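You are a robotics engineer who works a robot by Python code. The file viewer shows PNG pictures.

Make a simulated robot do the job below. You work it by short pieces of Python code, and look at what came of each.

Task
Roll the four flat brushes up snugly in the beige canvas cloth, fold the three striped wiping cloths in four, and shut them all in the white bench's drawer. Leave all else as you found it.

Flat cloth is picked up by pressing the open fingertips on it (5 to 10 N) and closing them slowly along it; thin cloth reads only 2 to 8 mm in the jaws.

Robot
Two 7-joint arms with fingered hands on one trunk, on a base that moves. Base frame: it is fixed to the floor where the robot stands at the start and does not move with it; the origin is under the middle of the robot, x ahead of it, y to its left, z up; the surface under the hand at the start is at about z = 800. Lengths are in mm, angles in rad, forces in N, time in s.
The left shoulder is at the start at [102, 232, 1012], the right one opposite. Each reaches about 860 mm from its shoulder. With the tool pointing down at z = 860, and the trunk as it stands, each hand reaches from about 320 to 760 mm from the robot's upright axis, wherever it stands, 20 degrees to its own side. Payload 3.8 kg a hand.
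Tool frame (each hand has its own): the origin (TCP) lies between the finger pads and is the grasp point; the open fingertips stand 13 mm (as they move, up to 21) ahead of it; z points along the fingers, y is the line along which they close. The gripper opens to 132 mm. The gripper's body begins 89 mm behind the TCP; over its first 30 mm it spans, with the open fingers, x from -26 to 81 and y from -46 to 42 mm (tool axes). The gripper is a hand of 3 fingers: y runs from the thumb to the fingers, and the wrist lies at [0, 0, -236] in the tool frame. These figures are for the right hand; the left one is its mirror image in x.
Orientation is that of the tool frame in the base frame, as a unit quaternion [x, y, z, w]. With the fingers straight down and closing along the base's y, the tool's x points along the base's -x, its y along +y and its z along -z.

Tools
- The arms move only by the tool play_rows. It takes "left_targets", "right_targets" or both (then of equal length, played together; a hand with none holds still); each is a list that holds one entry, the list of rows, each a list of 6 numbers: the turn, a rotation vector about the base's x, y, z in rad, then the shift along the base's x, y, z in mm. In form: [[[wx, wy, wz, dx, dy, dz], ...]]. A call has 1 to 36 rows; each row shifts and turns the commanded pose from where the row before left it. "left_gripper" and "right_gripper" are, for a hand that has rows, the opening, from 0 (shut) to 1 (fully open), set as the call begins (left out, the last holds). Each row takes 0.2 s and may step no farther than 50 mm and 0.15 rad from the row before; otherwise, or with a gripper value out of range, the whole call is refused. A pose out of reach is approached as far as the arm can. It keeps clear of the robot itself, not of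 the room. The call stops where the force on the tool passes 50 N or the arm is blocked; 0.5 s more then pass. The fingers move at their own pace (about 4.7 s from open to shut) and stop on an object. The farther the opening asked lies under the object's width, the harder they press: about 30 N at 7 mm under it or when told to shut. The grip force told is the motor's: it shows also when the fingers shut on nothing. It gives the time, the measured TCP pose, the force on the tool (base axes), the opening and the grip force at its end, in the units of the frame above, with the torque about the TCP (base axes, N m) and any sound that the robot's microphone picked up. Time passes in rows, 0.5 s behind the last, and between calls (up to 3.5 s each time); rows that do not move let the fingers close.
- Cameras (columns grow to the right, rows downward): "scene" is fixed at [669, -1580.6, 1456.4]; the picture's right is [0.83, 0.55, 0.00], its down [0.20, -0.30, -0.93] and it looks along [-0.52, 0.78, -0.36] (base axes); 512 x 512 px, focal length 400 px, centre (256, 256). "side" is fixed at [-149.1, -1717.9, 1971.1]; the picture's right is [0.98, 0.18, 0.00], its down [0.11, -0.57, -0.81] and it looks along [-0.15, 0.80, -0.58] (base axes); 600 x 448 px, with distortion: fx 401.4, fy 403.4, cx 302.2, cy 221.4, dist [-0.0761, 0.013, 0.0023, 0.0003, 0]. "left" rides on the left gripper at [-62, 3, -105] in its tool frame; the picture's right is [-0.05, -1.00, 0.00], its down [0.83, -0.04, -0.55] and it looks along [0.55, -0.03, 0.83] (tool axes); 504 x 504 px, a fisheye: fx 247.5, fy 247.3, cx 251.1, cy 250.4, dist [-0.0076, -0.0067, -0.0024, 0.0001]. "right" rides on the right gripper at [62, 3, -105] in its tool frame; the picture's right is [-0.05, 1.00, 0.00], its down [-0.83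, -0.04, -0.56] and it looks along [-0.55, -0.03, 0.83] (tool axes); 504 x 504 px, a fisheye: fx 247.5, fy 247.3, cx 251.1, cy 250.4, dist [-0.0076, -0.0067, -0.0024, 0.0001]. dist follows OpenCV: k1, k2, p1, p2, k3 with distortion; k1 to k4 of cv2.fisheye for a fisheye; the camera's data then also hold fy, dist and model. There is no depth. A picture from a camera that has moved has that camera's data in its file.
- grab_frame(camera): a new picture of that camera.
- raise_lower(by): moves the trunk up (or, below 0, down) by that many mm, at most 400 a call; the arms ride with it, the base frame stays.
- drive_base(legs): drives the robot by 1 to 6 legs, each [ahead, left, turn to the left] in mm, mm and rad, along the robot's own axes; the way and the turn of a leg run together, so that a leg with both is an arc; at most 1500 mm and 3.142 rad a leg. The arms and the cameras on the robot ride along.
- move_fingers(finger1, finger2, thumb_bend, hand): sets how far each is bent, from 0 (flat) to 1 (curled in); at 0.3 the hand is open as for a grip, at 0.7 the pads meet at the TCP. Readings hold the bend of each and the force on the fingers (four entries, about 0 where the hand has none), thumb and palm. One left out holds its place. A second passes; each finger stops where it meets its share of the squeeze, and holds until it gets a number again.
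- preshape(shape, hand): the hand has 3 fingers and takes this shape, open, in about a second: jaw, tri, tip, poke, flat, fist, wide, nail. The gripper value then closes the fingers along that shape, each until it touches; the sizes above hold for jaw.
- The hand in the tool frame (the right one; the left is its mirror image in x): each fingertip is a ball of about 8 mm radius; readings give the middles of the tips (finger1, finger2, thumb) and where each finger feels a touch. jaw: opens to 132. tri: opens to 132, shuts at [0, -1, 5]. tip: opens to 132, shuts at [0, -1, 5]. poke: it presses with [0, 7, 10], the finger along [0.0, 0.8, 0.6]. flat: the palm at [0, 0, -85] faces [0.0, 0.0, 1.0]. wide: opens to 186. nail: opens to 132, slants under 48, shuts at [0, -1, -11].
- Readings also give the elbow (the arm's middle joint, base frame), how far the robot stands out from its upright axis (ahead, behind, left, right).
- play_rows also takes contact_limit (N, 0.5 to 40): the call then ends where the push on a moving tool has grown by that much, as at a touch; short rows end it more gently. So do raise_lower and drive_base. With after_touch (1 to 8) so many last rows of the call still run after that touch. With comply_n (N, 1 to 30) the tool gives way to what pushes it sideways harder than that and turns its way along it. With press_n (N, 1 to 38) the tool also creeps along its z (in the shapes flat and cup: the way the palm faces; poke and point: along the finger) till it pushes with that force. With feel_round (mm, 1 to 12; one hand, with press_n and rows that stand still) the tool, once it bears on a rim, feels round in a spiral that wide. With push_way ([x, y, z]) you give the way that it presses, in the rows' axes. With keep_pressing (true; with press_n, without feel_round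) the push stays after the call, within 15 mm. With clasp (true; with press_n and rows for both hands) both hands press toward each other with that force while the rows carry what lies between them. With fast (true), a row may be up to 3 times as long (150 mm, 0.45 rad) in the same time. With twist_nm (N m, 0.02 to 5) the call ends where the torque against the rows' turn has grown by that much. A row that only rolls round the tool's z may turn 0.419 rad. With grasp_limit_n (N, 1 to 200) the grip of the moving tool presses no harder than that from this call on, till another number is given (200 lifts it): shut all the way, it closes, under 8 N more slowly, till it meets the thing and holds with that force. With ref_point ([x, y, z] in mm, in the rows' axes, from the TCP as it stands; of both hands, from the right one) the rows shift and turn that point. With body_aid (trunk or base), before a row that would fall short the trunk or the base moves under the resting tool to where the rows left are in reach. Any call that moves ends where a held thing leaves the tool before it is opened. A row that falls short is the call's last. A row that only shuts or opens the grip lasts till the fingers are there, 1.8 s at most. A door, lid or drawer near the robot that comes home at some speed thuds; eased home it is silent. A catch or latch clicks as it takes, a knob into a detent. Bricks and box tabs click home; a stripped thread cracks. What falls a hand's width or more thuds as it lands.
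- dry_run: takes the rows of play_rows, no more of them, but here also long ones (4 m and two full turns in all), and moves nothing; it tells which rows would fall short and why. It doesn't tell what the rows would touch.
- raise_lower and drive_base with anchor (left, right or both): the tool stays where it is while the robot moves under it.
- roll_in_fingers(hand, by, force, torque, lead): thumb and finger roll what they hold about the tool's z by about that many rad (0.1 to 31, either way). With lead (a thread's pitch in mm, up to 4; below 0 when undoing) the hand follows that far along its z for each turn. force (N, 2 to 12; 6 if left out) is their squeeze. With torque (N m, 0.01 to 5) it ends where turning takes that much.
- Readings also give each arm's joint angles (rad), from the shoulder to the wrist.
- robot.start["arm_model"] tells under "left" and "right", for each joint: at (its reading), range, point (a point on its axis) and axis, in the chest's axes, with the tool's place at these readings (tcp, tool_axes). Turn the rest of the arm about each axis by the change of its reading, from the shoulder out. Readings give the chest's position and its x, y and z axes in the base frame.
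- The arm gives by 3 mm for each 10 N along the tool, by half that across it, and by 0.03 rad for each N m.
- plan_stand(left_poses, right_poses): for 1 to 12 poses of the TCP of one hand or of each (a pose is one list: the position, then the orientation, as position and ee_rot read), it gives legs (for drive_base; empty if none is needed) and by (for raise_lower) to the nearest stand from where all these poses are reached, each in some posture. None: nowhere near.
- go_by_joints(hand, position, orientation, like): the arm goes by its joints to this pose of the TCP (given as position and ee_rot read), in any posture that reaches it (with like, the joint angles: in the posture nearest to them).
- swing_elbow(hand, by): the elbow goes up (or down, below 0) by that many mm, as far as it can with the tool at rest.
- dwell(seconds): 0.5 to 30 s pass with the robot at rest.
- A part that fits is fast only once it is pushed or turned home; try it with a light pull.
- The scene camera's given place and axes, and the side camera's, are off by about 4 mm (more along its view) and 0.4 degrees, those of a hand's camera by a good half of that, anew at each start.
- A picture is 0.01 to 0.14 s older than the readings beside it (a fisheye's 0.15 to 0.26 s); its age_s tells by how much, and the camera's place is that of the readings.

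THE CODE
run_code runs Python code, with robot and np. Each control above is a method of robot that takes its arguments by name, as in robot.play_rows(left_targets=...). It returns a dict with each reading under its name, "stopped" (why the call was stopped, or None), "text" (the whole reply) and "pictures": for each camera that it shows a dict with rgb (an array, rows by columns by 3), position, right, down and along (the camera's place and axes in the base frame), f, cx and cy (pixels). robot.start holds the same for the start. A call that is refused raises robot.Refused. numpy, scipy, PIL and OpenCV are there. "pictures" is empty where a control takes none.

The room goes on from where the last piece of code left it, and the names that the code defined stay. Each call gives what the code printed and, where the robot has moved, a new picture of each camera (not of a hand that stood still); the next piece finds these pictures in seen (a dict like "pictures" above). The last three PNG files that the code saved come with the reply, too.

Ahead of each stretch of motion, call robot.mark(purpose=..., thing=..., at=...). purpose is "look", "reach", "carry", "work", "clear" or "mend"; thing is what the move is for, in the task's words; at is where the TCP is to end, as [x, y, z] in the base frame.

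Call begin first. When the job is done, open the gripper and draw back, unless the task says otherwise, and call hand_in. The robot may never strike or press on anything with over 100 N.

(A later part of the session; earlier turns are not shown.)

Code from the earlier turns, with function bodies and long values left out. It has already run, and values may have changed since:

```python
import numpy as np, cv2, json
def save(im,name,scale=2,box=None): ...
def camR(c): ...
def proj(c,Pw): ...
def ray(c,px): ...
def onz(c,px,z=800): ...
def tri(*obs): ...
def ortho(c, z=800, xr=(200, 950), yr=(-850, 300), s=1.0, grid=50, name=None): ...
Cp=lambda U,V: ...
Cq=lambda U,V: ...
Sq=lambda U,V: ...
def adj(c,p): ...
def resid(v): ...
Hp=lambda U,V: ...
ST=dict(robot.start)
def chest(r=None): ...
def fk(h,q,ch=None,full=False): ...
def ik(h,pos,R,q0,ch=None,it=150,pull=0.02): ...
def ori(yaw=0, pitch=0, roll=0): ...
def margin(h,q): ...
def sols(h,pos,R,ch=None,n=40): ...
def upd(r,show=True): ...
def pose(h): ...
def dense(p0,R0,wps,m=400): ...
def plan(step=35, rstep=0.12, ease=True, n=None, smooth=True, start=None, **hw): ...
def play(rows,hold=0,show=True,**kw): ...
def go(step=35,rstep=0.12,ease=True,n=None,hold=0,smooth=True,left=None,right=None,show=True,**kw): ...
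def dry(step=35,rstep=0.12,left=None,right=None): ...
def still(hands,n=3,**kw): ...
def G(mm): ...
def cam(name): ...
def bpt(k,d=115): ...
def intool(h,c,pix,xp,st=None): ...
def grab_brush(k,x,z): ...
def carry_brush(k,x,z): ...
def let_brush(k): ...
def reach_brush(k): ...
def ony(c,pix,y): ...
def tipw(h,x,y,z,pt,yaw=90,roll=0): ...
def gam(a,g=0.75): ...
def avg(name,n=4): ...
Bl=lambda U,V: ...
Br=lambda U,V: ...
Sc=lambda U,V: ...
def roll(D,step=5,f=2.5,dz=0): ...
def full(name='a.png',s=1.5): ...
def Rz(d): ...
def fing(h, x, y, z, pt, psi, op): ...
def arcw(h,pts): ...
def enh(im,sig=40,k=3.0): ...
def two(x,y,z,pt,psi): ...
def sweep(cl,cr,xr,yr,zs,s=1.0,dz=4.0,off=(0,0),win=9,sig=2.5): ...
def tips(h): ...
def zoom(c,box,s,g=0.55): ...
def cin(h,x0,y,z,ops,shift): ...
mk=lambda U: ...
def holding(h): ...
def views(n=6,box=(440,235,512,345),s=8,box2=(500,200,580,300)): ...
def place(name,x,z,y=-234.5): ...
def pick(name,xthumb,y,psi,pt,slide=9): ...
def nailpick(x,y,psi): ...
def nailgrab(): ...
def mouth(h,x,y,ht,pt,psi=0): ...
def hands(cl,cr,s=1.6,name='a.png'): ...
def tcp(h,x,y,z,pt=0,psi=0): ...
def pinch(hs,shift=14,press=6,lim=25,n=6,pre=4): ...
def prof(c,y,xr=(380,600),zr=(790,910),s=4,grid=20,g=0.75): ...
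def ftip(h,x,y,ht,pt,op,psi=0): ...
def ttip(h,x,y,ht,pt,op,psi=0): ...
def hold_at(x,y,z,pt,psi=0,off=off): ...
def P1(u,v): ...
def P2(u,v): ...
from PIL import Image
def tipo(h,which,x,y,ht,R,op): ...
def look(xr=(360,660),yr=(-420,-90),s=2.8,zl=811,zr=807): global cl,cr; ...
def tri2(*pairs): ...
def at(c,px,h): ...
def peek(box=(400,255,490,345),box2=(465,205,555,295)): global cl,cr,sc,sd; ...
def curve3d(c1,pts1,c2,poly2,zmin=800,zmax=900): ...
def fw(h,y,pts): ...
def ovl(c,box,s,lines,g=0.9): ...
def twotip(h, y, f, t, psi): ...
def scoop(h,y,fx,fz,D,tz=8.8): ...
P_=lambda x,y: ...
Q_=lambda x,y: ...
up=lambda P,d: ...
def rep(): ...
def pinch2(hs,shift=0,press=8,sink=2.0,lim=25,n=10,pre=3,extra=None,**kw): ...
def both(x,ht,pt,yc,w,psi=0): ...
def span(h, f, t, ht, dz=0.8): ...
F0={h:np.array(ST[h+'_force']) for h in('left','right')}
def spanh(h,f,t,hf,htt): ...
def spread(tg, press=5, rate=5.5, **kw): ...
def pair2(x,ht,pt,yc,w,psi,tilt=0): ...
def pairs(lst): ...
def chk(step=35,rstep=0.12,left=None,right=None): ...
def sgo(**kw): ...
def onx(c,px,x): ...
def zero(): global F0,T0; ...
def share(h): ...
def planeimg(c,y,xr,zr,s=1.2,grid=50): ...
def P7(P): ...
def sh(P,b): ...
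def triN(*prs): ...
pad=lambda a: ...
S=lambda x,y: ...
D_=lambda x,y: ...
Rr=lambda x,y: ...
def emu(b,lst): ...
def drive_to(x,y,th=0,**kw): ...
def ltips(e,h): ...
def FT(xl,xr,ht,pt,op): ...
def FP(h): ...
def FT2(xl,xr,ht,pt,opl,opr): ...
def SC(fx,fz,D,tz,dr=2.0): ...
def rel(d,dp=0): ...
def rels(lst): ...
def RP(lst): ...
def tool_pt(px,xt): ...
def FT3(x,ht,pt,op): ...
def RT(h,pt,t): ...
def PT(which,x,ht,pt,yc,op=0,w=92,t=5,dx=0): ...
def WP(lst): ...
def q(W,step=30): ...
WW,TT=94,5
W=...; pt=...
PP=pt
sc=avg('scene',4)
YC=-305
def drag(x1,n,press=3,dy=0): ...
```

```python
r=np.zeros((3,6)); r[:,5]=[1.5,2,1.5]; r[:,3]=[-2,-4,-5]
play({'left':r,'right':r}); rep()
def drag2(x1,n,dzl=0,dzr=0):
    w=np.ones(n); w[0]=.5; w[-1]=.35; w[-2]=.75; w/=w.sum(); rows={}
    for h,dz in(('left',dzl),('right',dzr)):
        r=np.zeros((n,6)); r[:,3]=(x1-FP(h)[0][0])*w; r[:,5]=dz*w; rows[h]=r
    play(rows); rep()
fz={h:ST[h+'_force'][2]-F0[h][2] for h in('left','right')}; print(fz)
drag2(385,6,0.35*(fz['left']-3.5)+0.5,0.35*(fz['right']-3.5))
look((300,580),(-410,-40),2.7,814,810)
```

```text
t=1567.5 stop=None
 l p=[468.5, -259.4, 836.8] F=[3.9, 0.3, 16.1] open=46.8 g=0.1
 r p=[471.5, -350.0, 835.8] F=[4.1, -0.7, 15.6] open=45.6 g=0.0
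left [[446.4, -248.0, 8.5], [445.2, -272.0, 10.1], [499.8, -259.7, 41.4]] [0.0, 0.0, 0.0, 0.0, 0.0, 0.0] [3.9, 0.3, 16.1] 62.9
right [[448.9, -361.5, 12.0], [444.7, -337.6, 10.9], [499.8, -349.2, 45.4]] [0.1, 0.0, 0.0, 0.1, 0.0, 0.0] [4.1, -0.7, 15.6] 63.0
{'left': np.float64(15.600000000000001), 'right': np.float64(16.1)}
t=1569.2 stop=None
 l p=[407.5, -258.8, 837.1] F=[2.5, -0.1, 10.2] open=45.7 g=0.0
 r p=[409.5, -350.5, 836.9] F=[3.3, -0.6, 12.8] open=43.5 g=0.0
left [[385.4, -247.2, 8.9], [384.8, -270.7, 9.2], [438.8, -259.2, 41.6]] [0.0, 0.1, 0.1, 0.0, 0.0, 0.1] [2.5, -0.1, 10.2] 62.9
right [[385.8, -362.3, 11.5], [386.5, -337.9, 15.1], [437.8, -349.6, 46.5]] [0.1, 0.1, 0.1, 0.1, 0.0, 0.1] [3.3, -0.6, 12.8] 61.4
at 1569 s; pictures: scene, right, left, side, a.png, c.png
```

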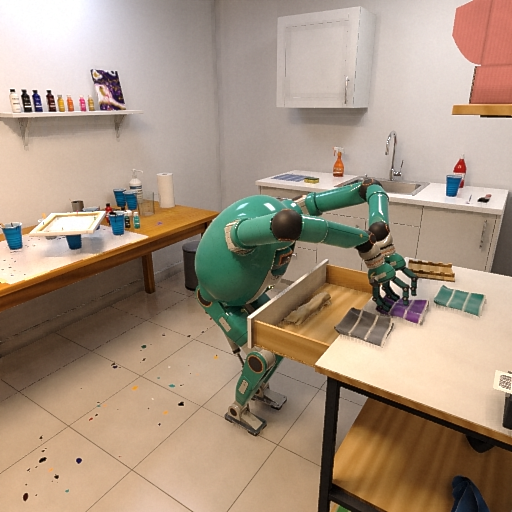

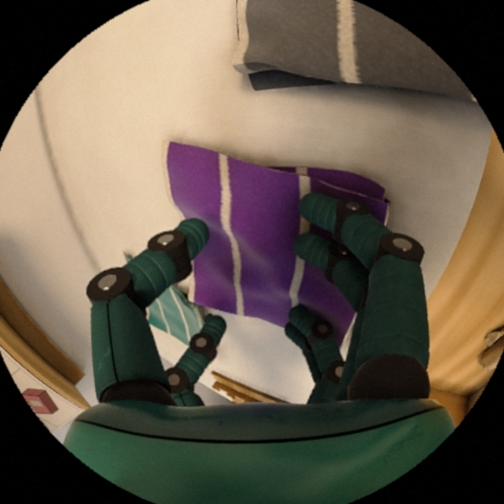

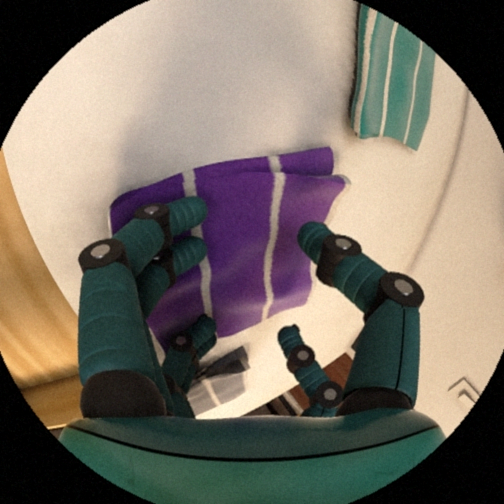

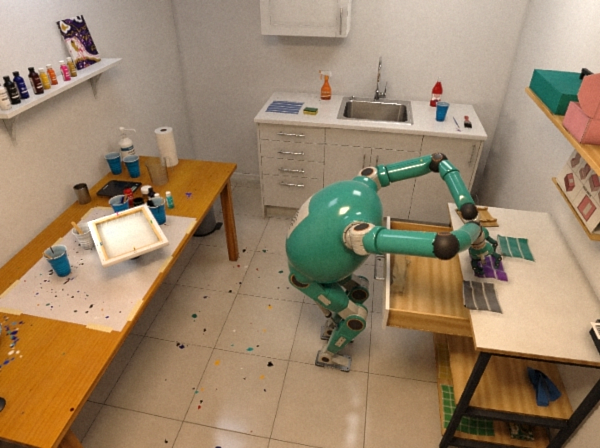

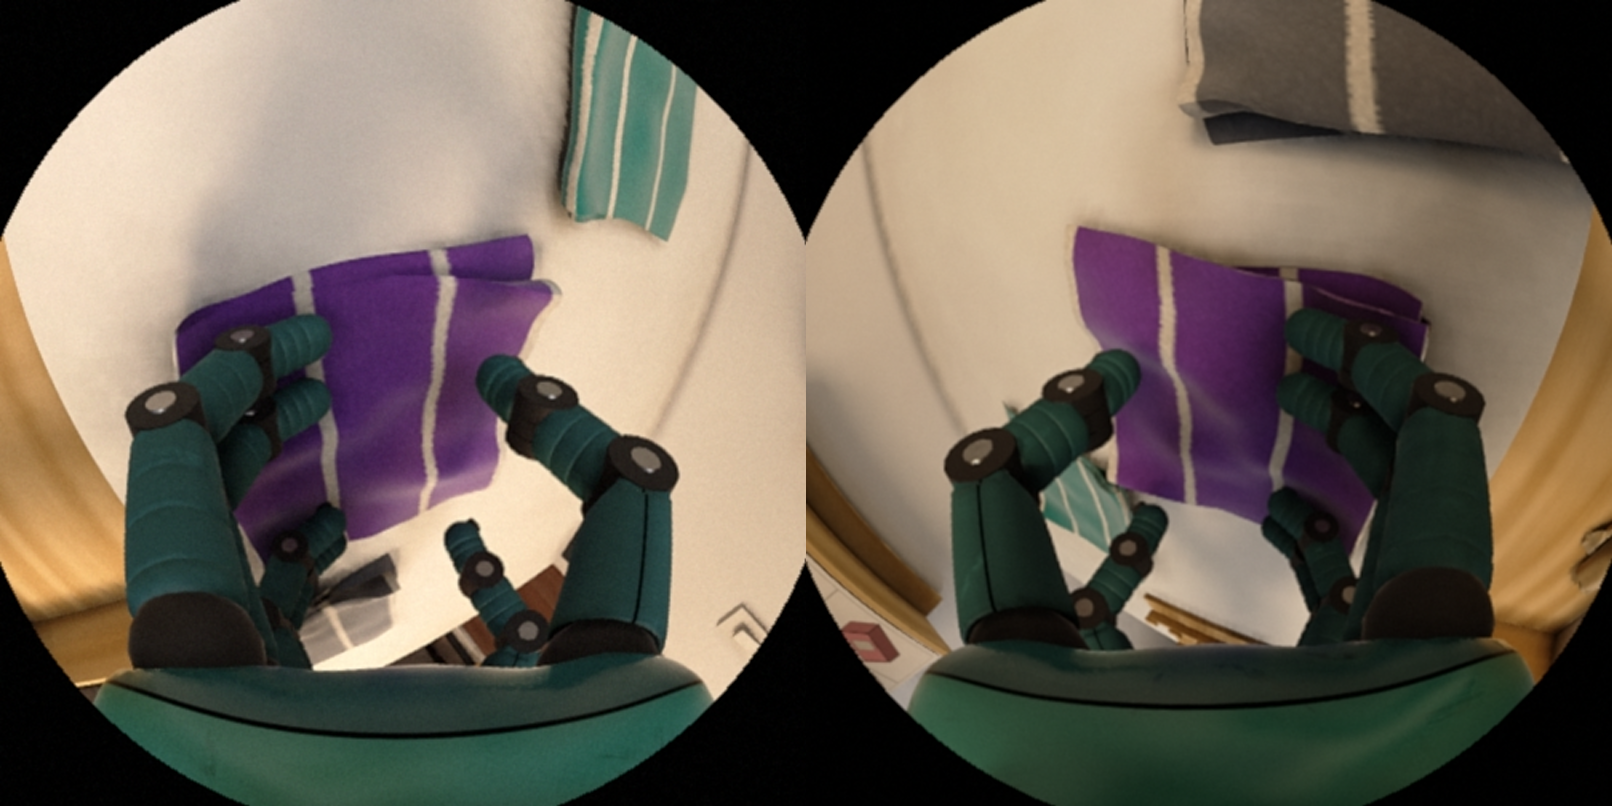

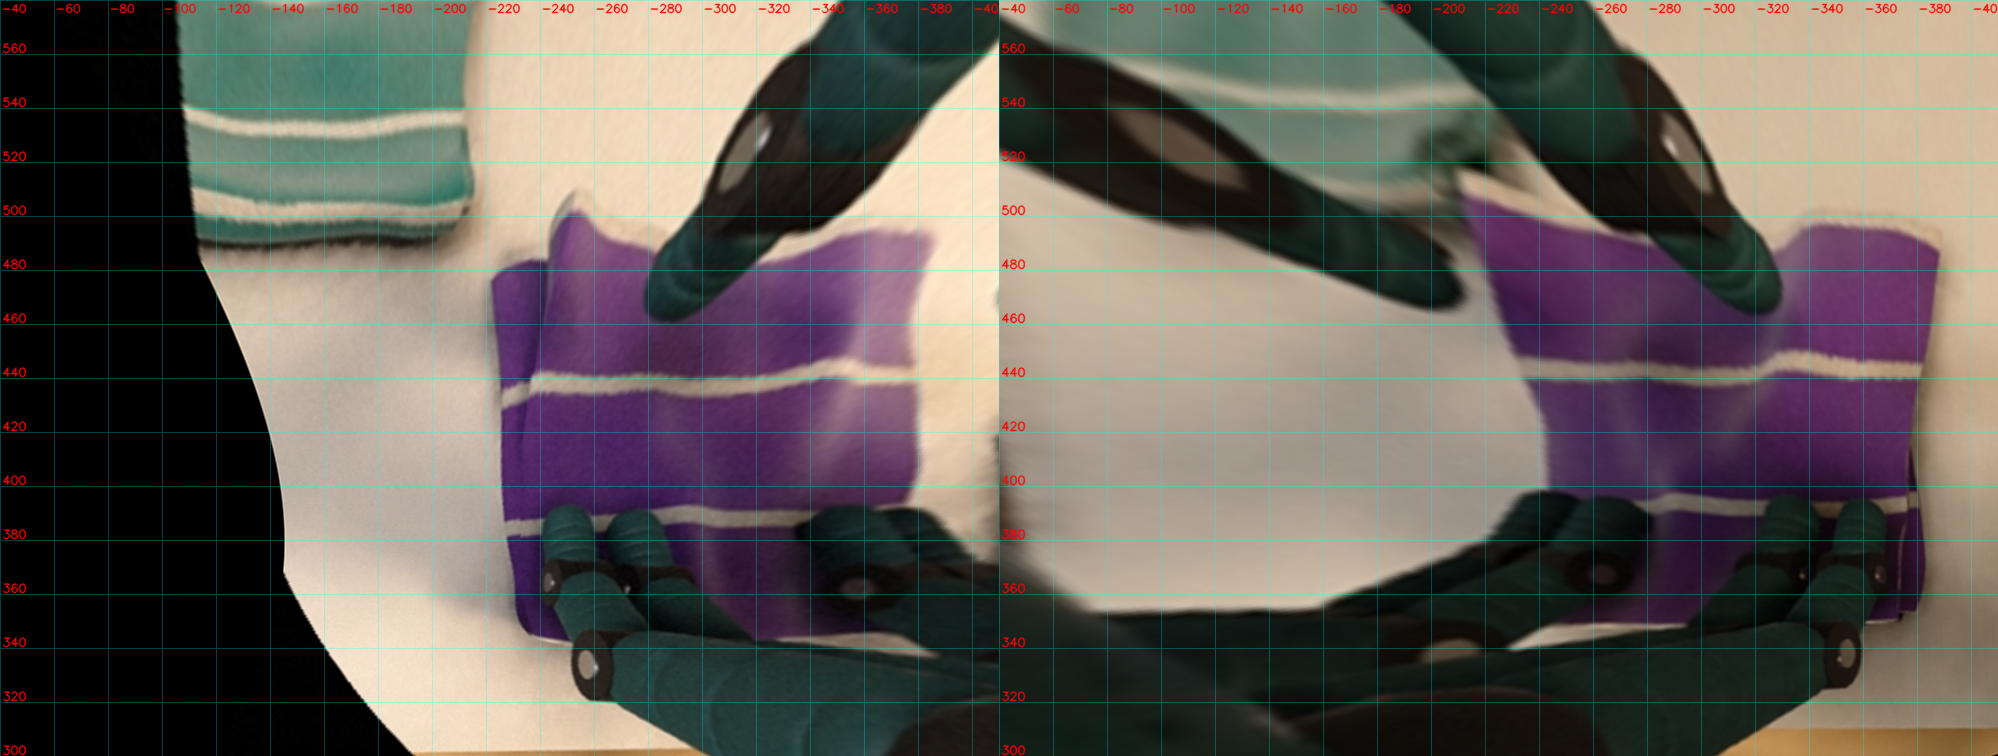

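```python
drag2(314,7,2.2,3.2)
look((230,510),(-410,-40),2.7,814,810)
sc=avg('scene',4); Image.fromarray(zoom(sc,(335,255,435,340),12,1.0)).save('b.png')
```

```text
t=1571.2 stop=None
 l p=[336.2, -258.7, 836.6] F=[1.6, 0.1, 6.9] open=44.2 g=0.0
 r p=[336.5, -350.9, 836.1] F=[1.6, -1.2, 6.0] open=45.2 g=0.1
left [[315.2, -247.2, 9.3], [315.3, -271.0, 10.8], [367.6, -259.2, 41.0]] [0.0, 0.0, 0.1, 0.0, 0.0, 0.0] [1.6, 0.1, 6.9] 60.9
right [[310.6, -362.7, 10.9], [313.5, -338.2, 14.4], [364.9, -350.1, 45.6]] [0.1, 0.0, 0.0, 0.0, 0.0, 0.0] [1.6, -1.2, 6.0] 62.2
at 1571 s; pictures: scene, right, left, side, a.png, c.png, b.png
```

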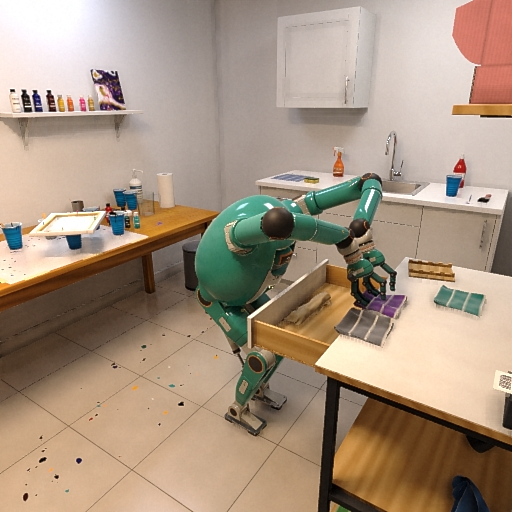

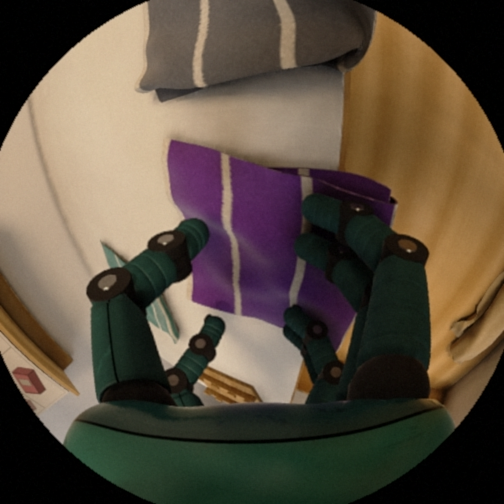

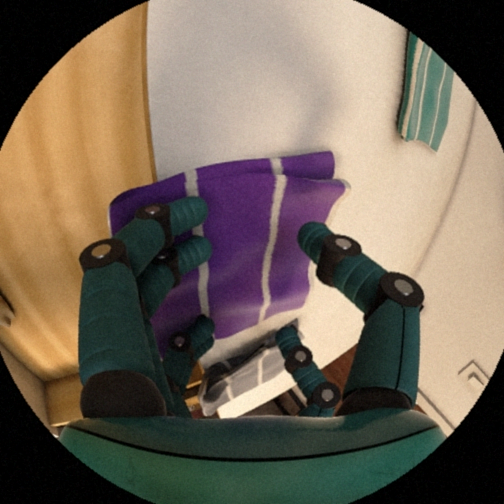

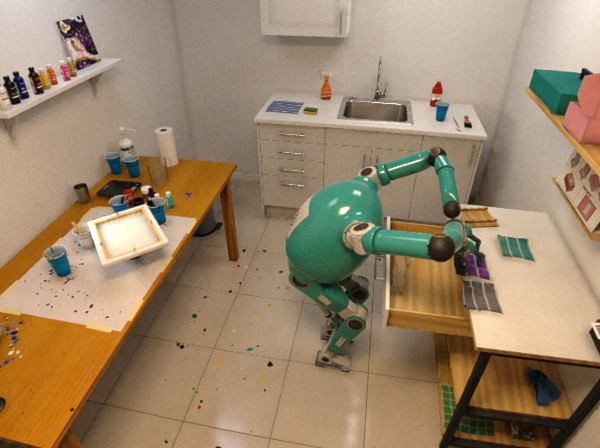

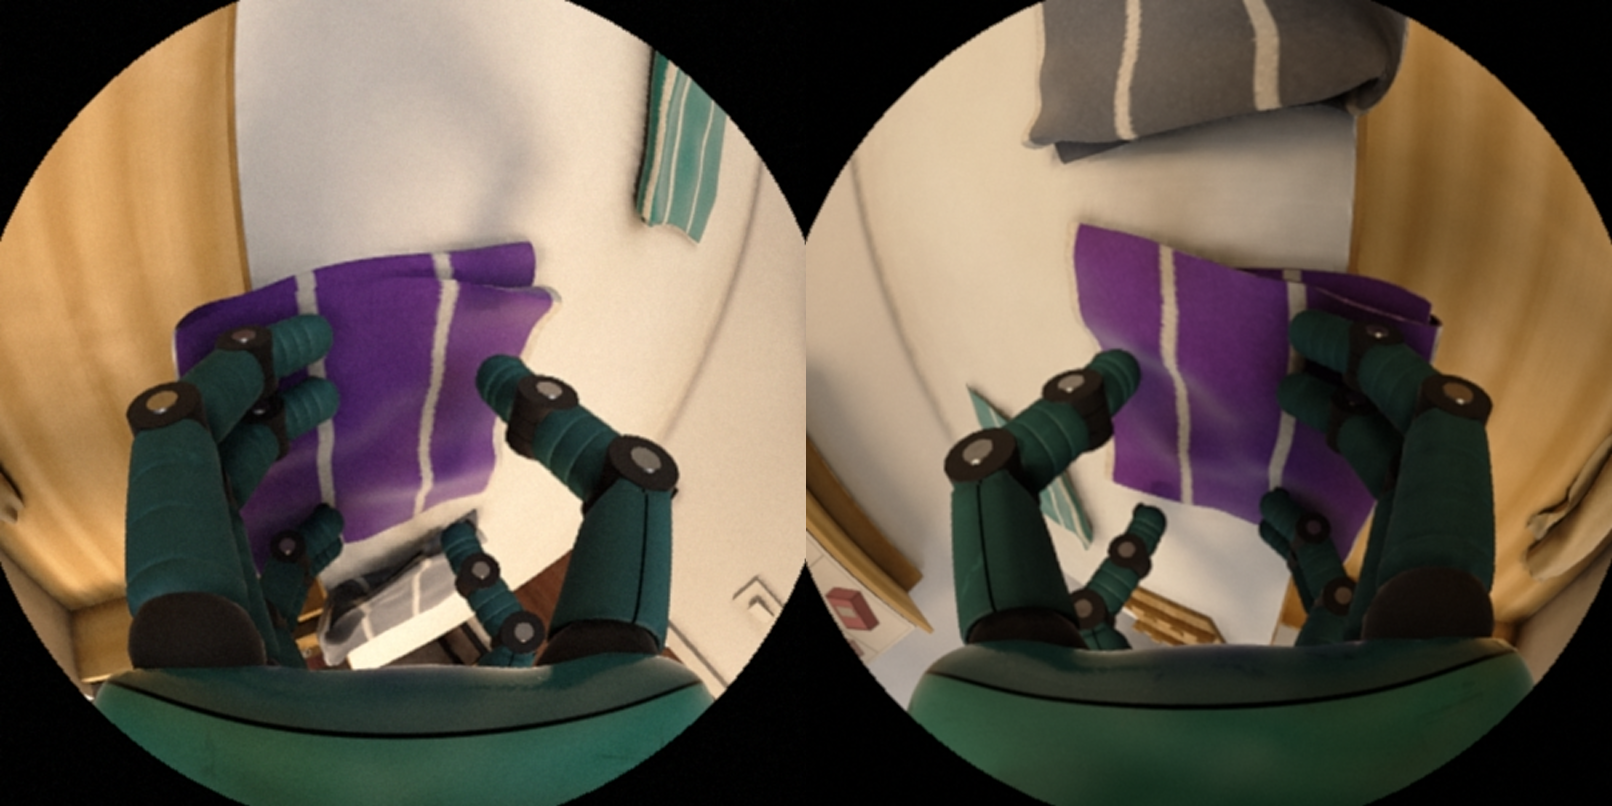

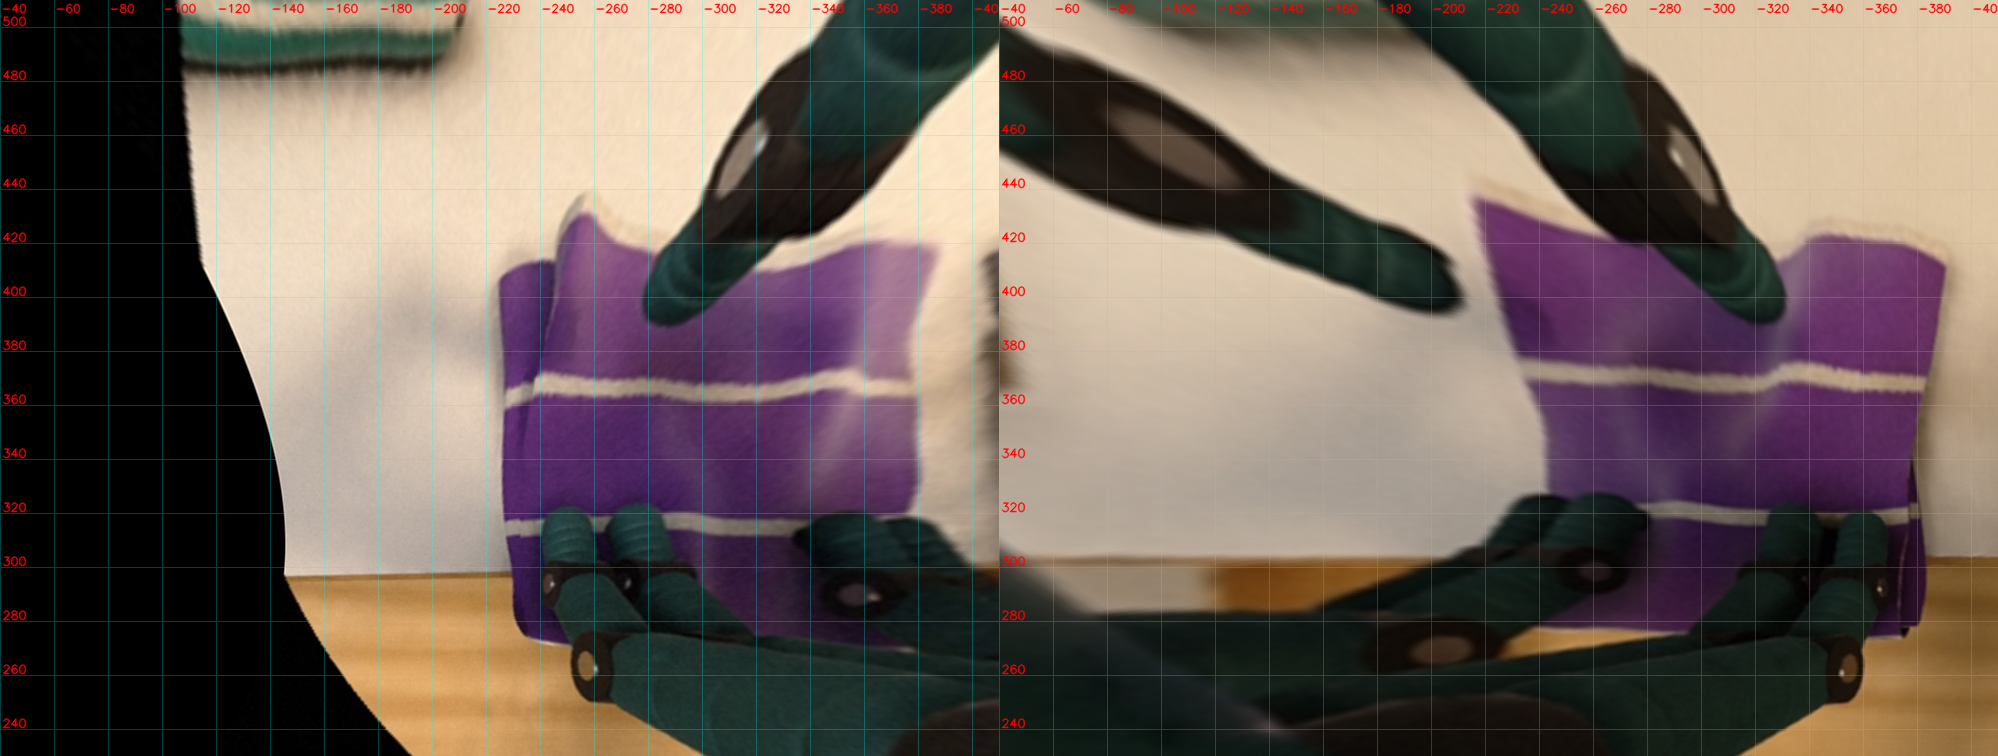

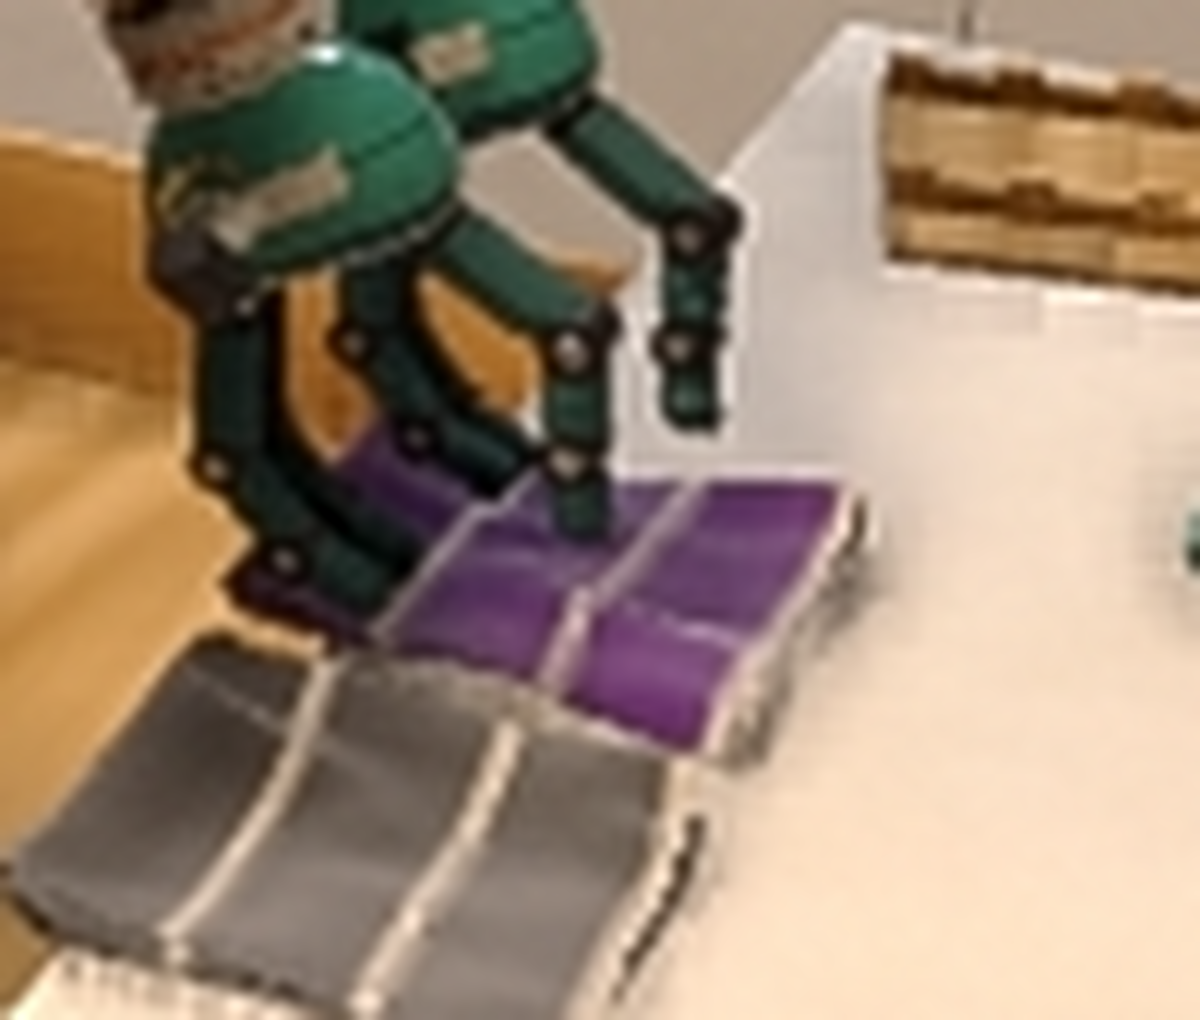

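```python
robot.mark(purpose='reach',thing='purple striped wiping cloth',at=[287,-305,811])
def under(yc,xs=274,xm=291,pt=55):
    W=[PT('f',313,26,31,yc,44,WW,TT),PT('f',xs+4,36,38,yc,44,WW,TT),PT('f',xs-19,22,46,yc,44,WW,TT),PT('f',xs-22,-4,52,yc,44,WW,TT),PT('f',xs-13,-20,pt,yc,44,WW,TT),PT('m',xm,4,pt,yc,44,WW,TT)]
    sgo(**WP(W),step=13,rstep=0.09); rep()
under(-305)
peek((325,265,415,345),(430,220,520,310))
```

```text
DRY: right hand would fall short: row 4 (row 4: joint 4 at its end (1 is at the shoulder); short by 9.0 mm and 0.052 rad; another posture of the arm reaches the last pose; with body_aid the robot looks for a place from which the rows are in reach)
left fingertips at the last pose, as now bent (base frame): [[272.0, -246.0, 781.0], [271.0, -270.0, 783.0], [306.0, -258.0, 833.0]]
right fingertips at the 
Traceback (most recent call last):
  File "code471", line 5, in <module>
    under(-305)
    ~~~~~^^^^^^
  File "code471", line 4, in under
    sgo(**WP(W),step=13,rstep=0.09); rep()
    ~~~^^^^^^^^^^^^^^^^^^^^^^^^^^^^
  File "code388", line 9, in sgo
    if not chk(left=kw.get('left'),right=kw.get('right')): raise RuntimeError('out of reach')
                                                           ^^^^^^^^^^^^^^^^^^^^^^^^^^^^^^^^^^
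RuntimeError: out of reach
at 1571 s; pictures: scene, side
```

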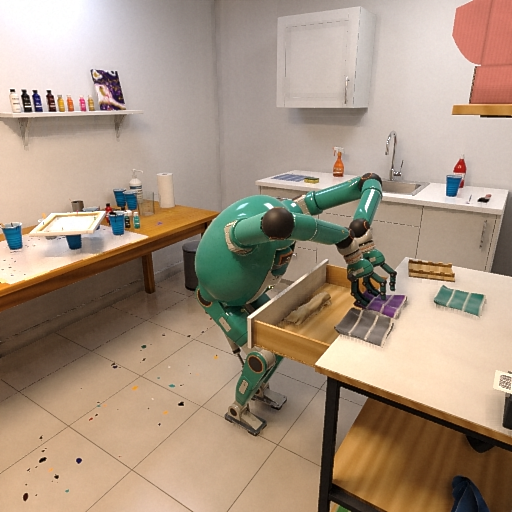

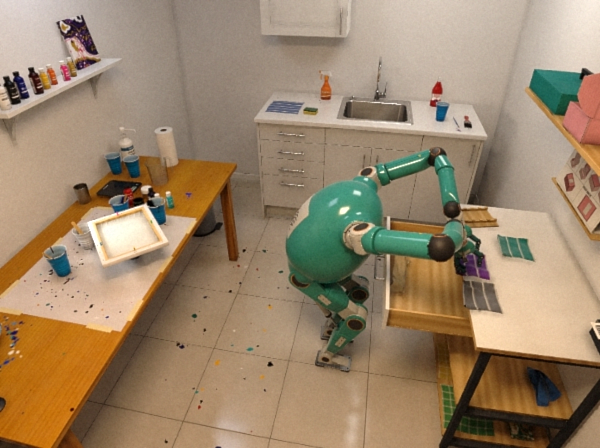

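```python
def underW(yc,xs=274,xm=291,pt=50,pm=38):
    return [PT('f',313,26,30,yc,44,WW,TT),PT('f',xs+4,36,31,yc,44,WW,TT),PT('f',xs-18,22,pm-5,yc,44,WW,TT),PT('f',xs-20,-2,pm,yc,44,WW,TT),PT('f',xs-13,-17,pt-4,yc,44,WW,TT),PT('m',xm,4,pt,yc,44,WW,TT)]
for pt,pm in ((52,41),(50,39),(47,37)):
    W=underW(-305,pt=pt,pm=pm); r=q(W,13); print(pt,pm,r)
    if r[0]: break
PG=pt
go(**WP(W),step=13,rstep=0.09); rep()
peek((325,265,415,345),(430,220,520,310))
```

```text
52 41 (True, '')
t=1574.0 stop=None
 l p=[284.5, -257.7, 810.2] F=[0.5, 0.2, 0.9] open=43.9 g=0.2
 r p=[286.6, -352.5, 806.1] F=[-0.1, -0.7, -0.5] open=43.5 g=0.0
left [[273.6, -246.6, -23.1], [272.6, -270.2, -23.1], [309.7, -258.0, 24.5]] [0.0, 0.0, 0.0, 0.0, 0.0, 0.0] [0.5, 0.2, 0.9] 60.1
right [[273.3, -363.5, -24.4], [271.9, -339.8, -22.5], [308.7, -351.7, 25.0]] [0.0, 0.1, 0.0, 0.1, 0.0, 0.1] [-0.1, -0.7, -0.5] 60.4
at 1574 s; pictures: scene, right, left, side, a.png, b.png
```

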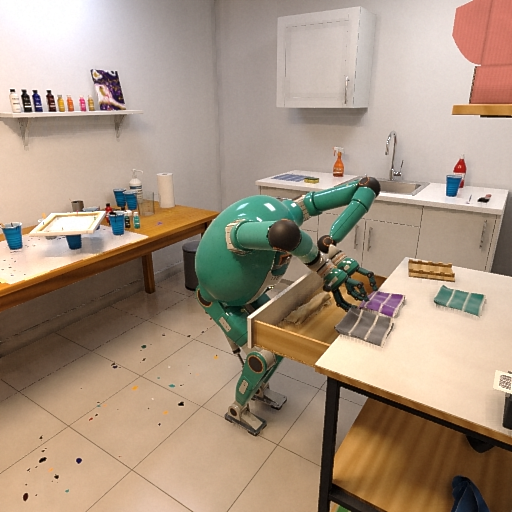

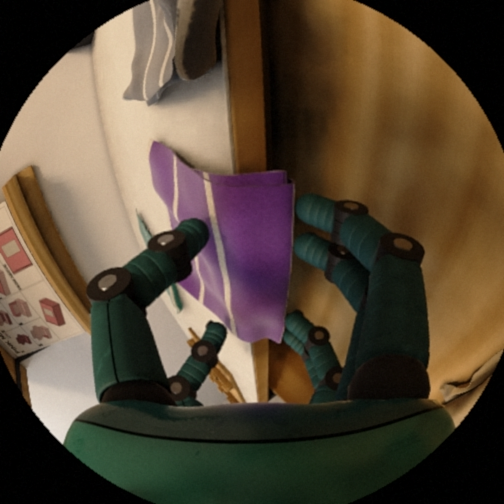

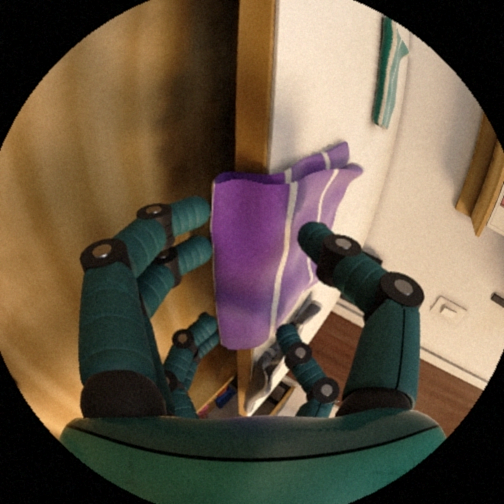

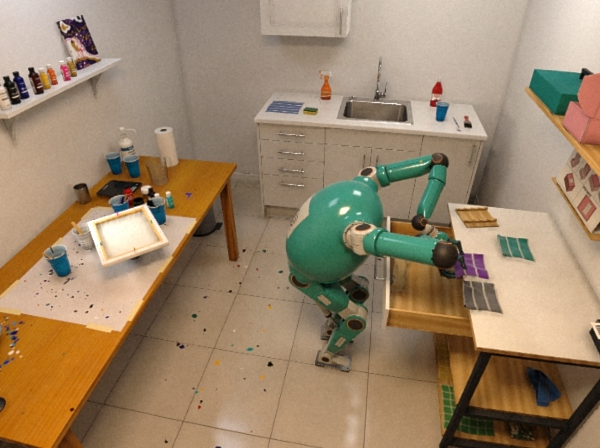

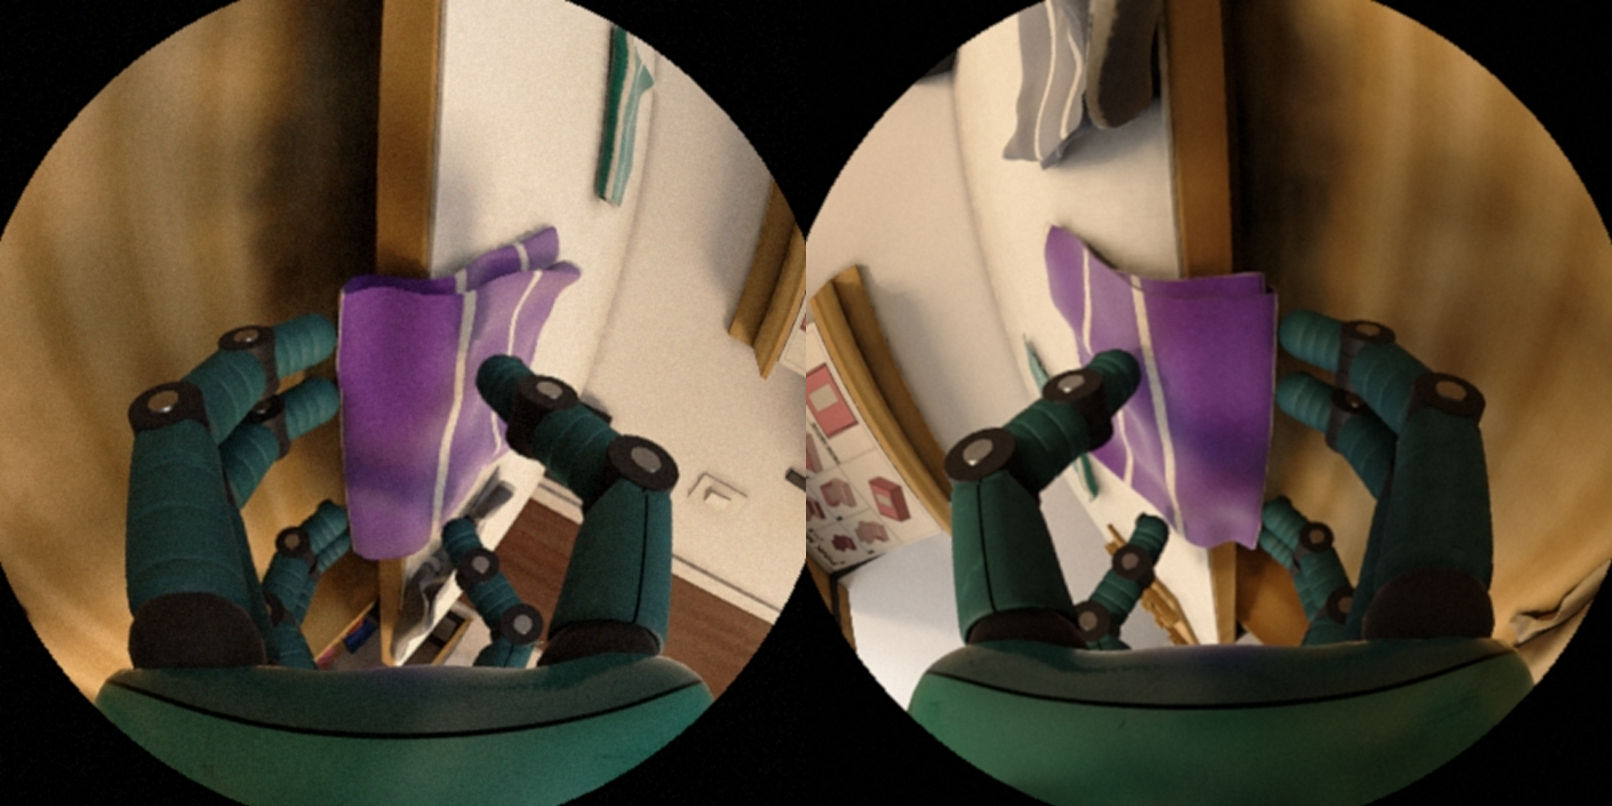

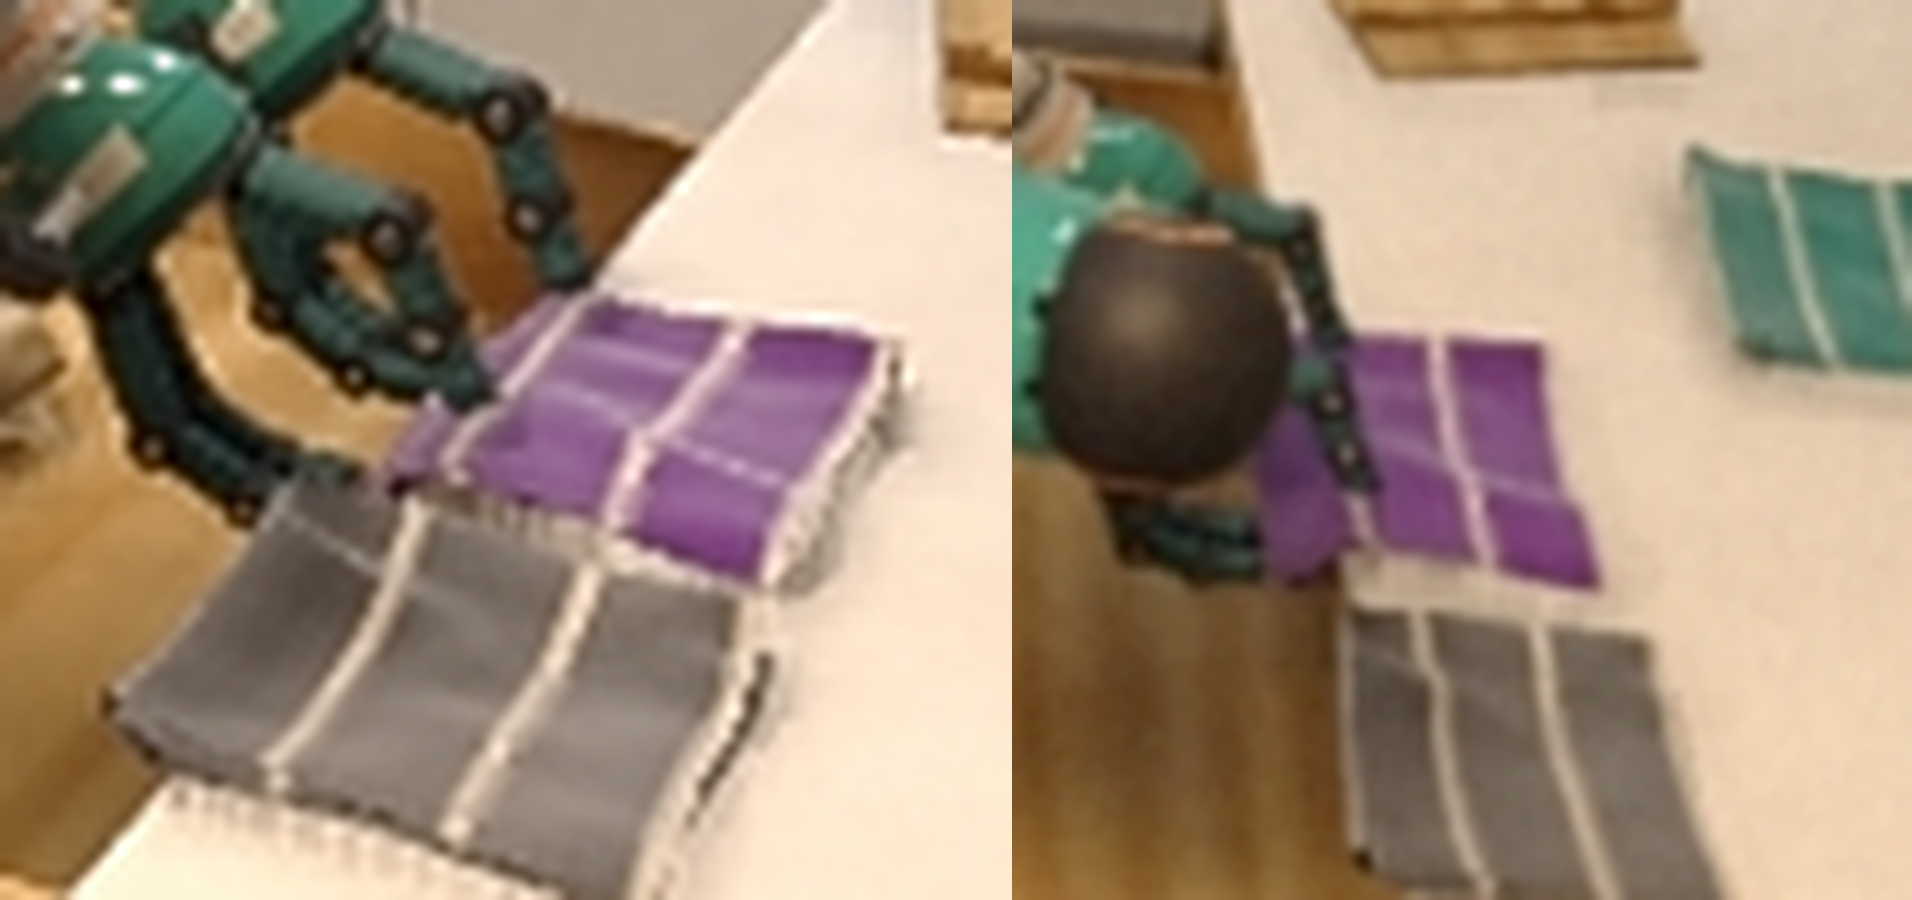

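```python
def shut(dz=4,dx=0.5):
    r=np.zeros((11,6)); r[:5,5]=dz/5; r[:5,3]=dx/5
    play({'left':r,'right':r},left_gripper=0,right_gripper=0,grasp_limit_n=25); rep()
shut()
robot.mark(purpose='carry',thing='purple striped wiping cloth',at=[152,-274,690])
sgo(**WP([PT('m',287,22,46,-305,0,WW,TT),PT('m',282,48,36,-304,0,WW,TT)]),step=10); rep()
peek((325,245,425,340),(430,210,530,310))
```

```text
t=1578.7 stop=None
 l p=[281.2, -259.2, 814.0] F=[-4.8, -1.8, -0.4] open=0.0 g=24.5
 r p=[283.2, -351.9, 809.2] F=[-6.0, 0.4, -1.0] open=0.0 g=24.7
left [[284.8, -247.8, -2.7], [284.8, -271.5, -0.6], [292.6, -259.4, 11.7]] [0.0, 0.0, 0.0, 0.0, 0.0, 0.0] [-4.8, -1.8, -0.4] 15.3
right [[283.2, -363.6, -1.9], [284.3, -339.1, 3.4], [283.4, -351.7, 5.3]] [0.0, 0.1, 0.1, 0.0, 0.0, 0.0] [-6.0, 0.4, -1.0] 3.4
t=1581.3 stop=None
 l p=[279.2, -256.4, 858.4] F=[0.3, -2.9, 0.3] open=0.0 g=25.0
 r p=[282.7, -351.0, 854.8] F=[0.1, 2.3, -0.4] open=0.0 g=25.4
left [[283.0, -245.5, 44.7], [280.6, -268.6, 46.7], [288.4, -256.9, 52.3]] [0.0, 0.0, 0.0, 0.1, 0.0, 0.0] [0.3, -2.9, 0.3] 9.2
right [[282.2, -361.8, 46.6], [283.1, -338.2, 48.8], [282.6, -350.8, 50.9]] [0.0, 0.0, 0.0, 0.1, 0.0, 0.0] [0.1, 2.3, -0.4] 1.9
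at 1581 s; pictures: scene, right, left, side, a.png, b.png
```

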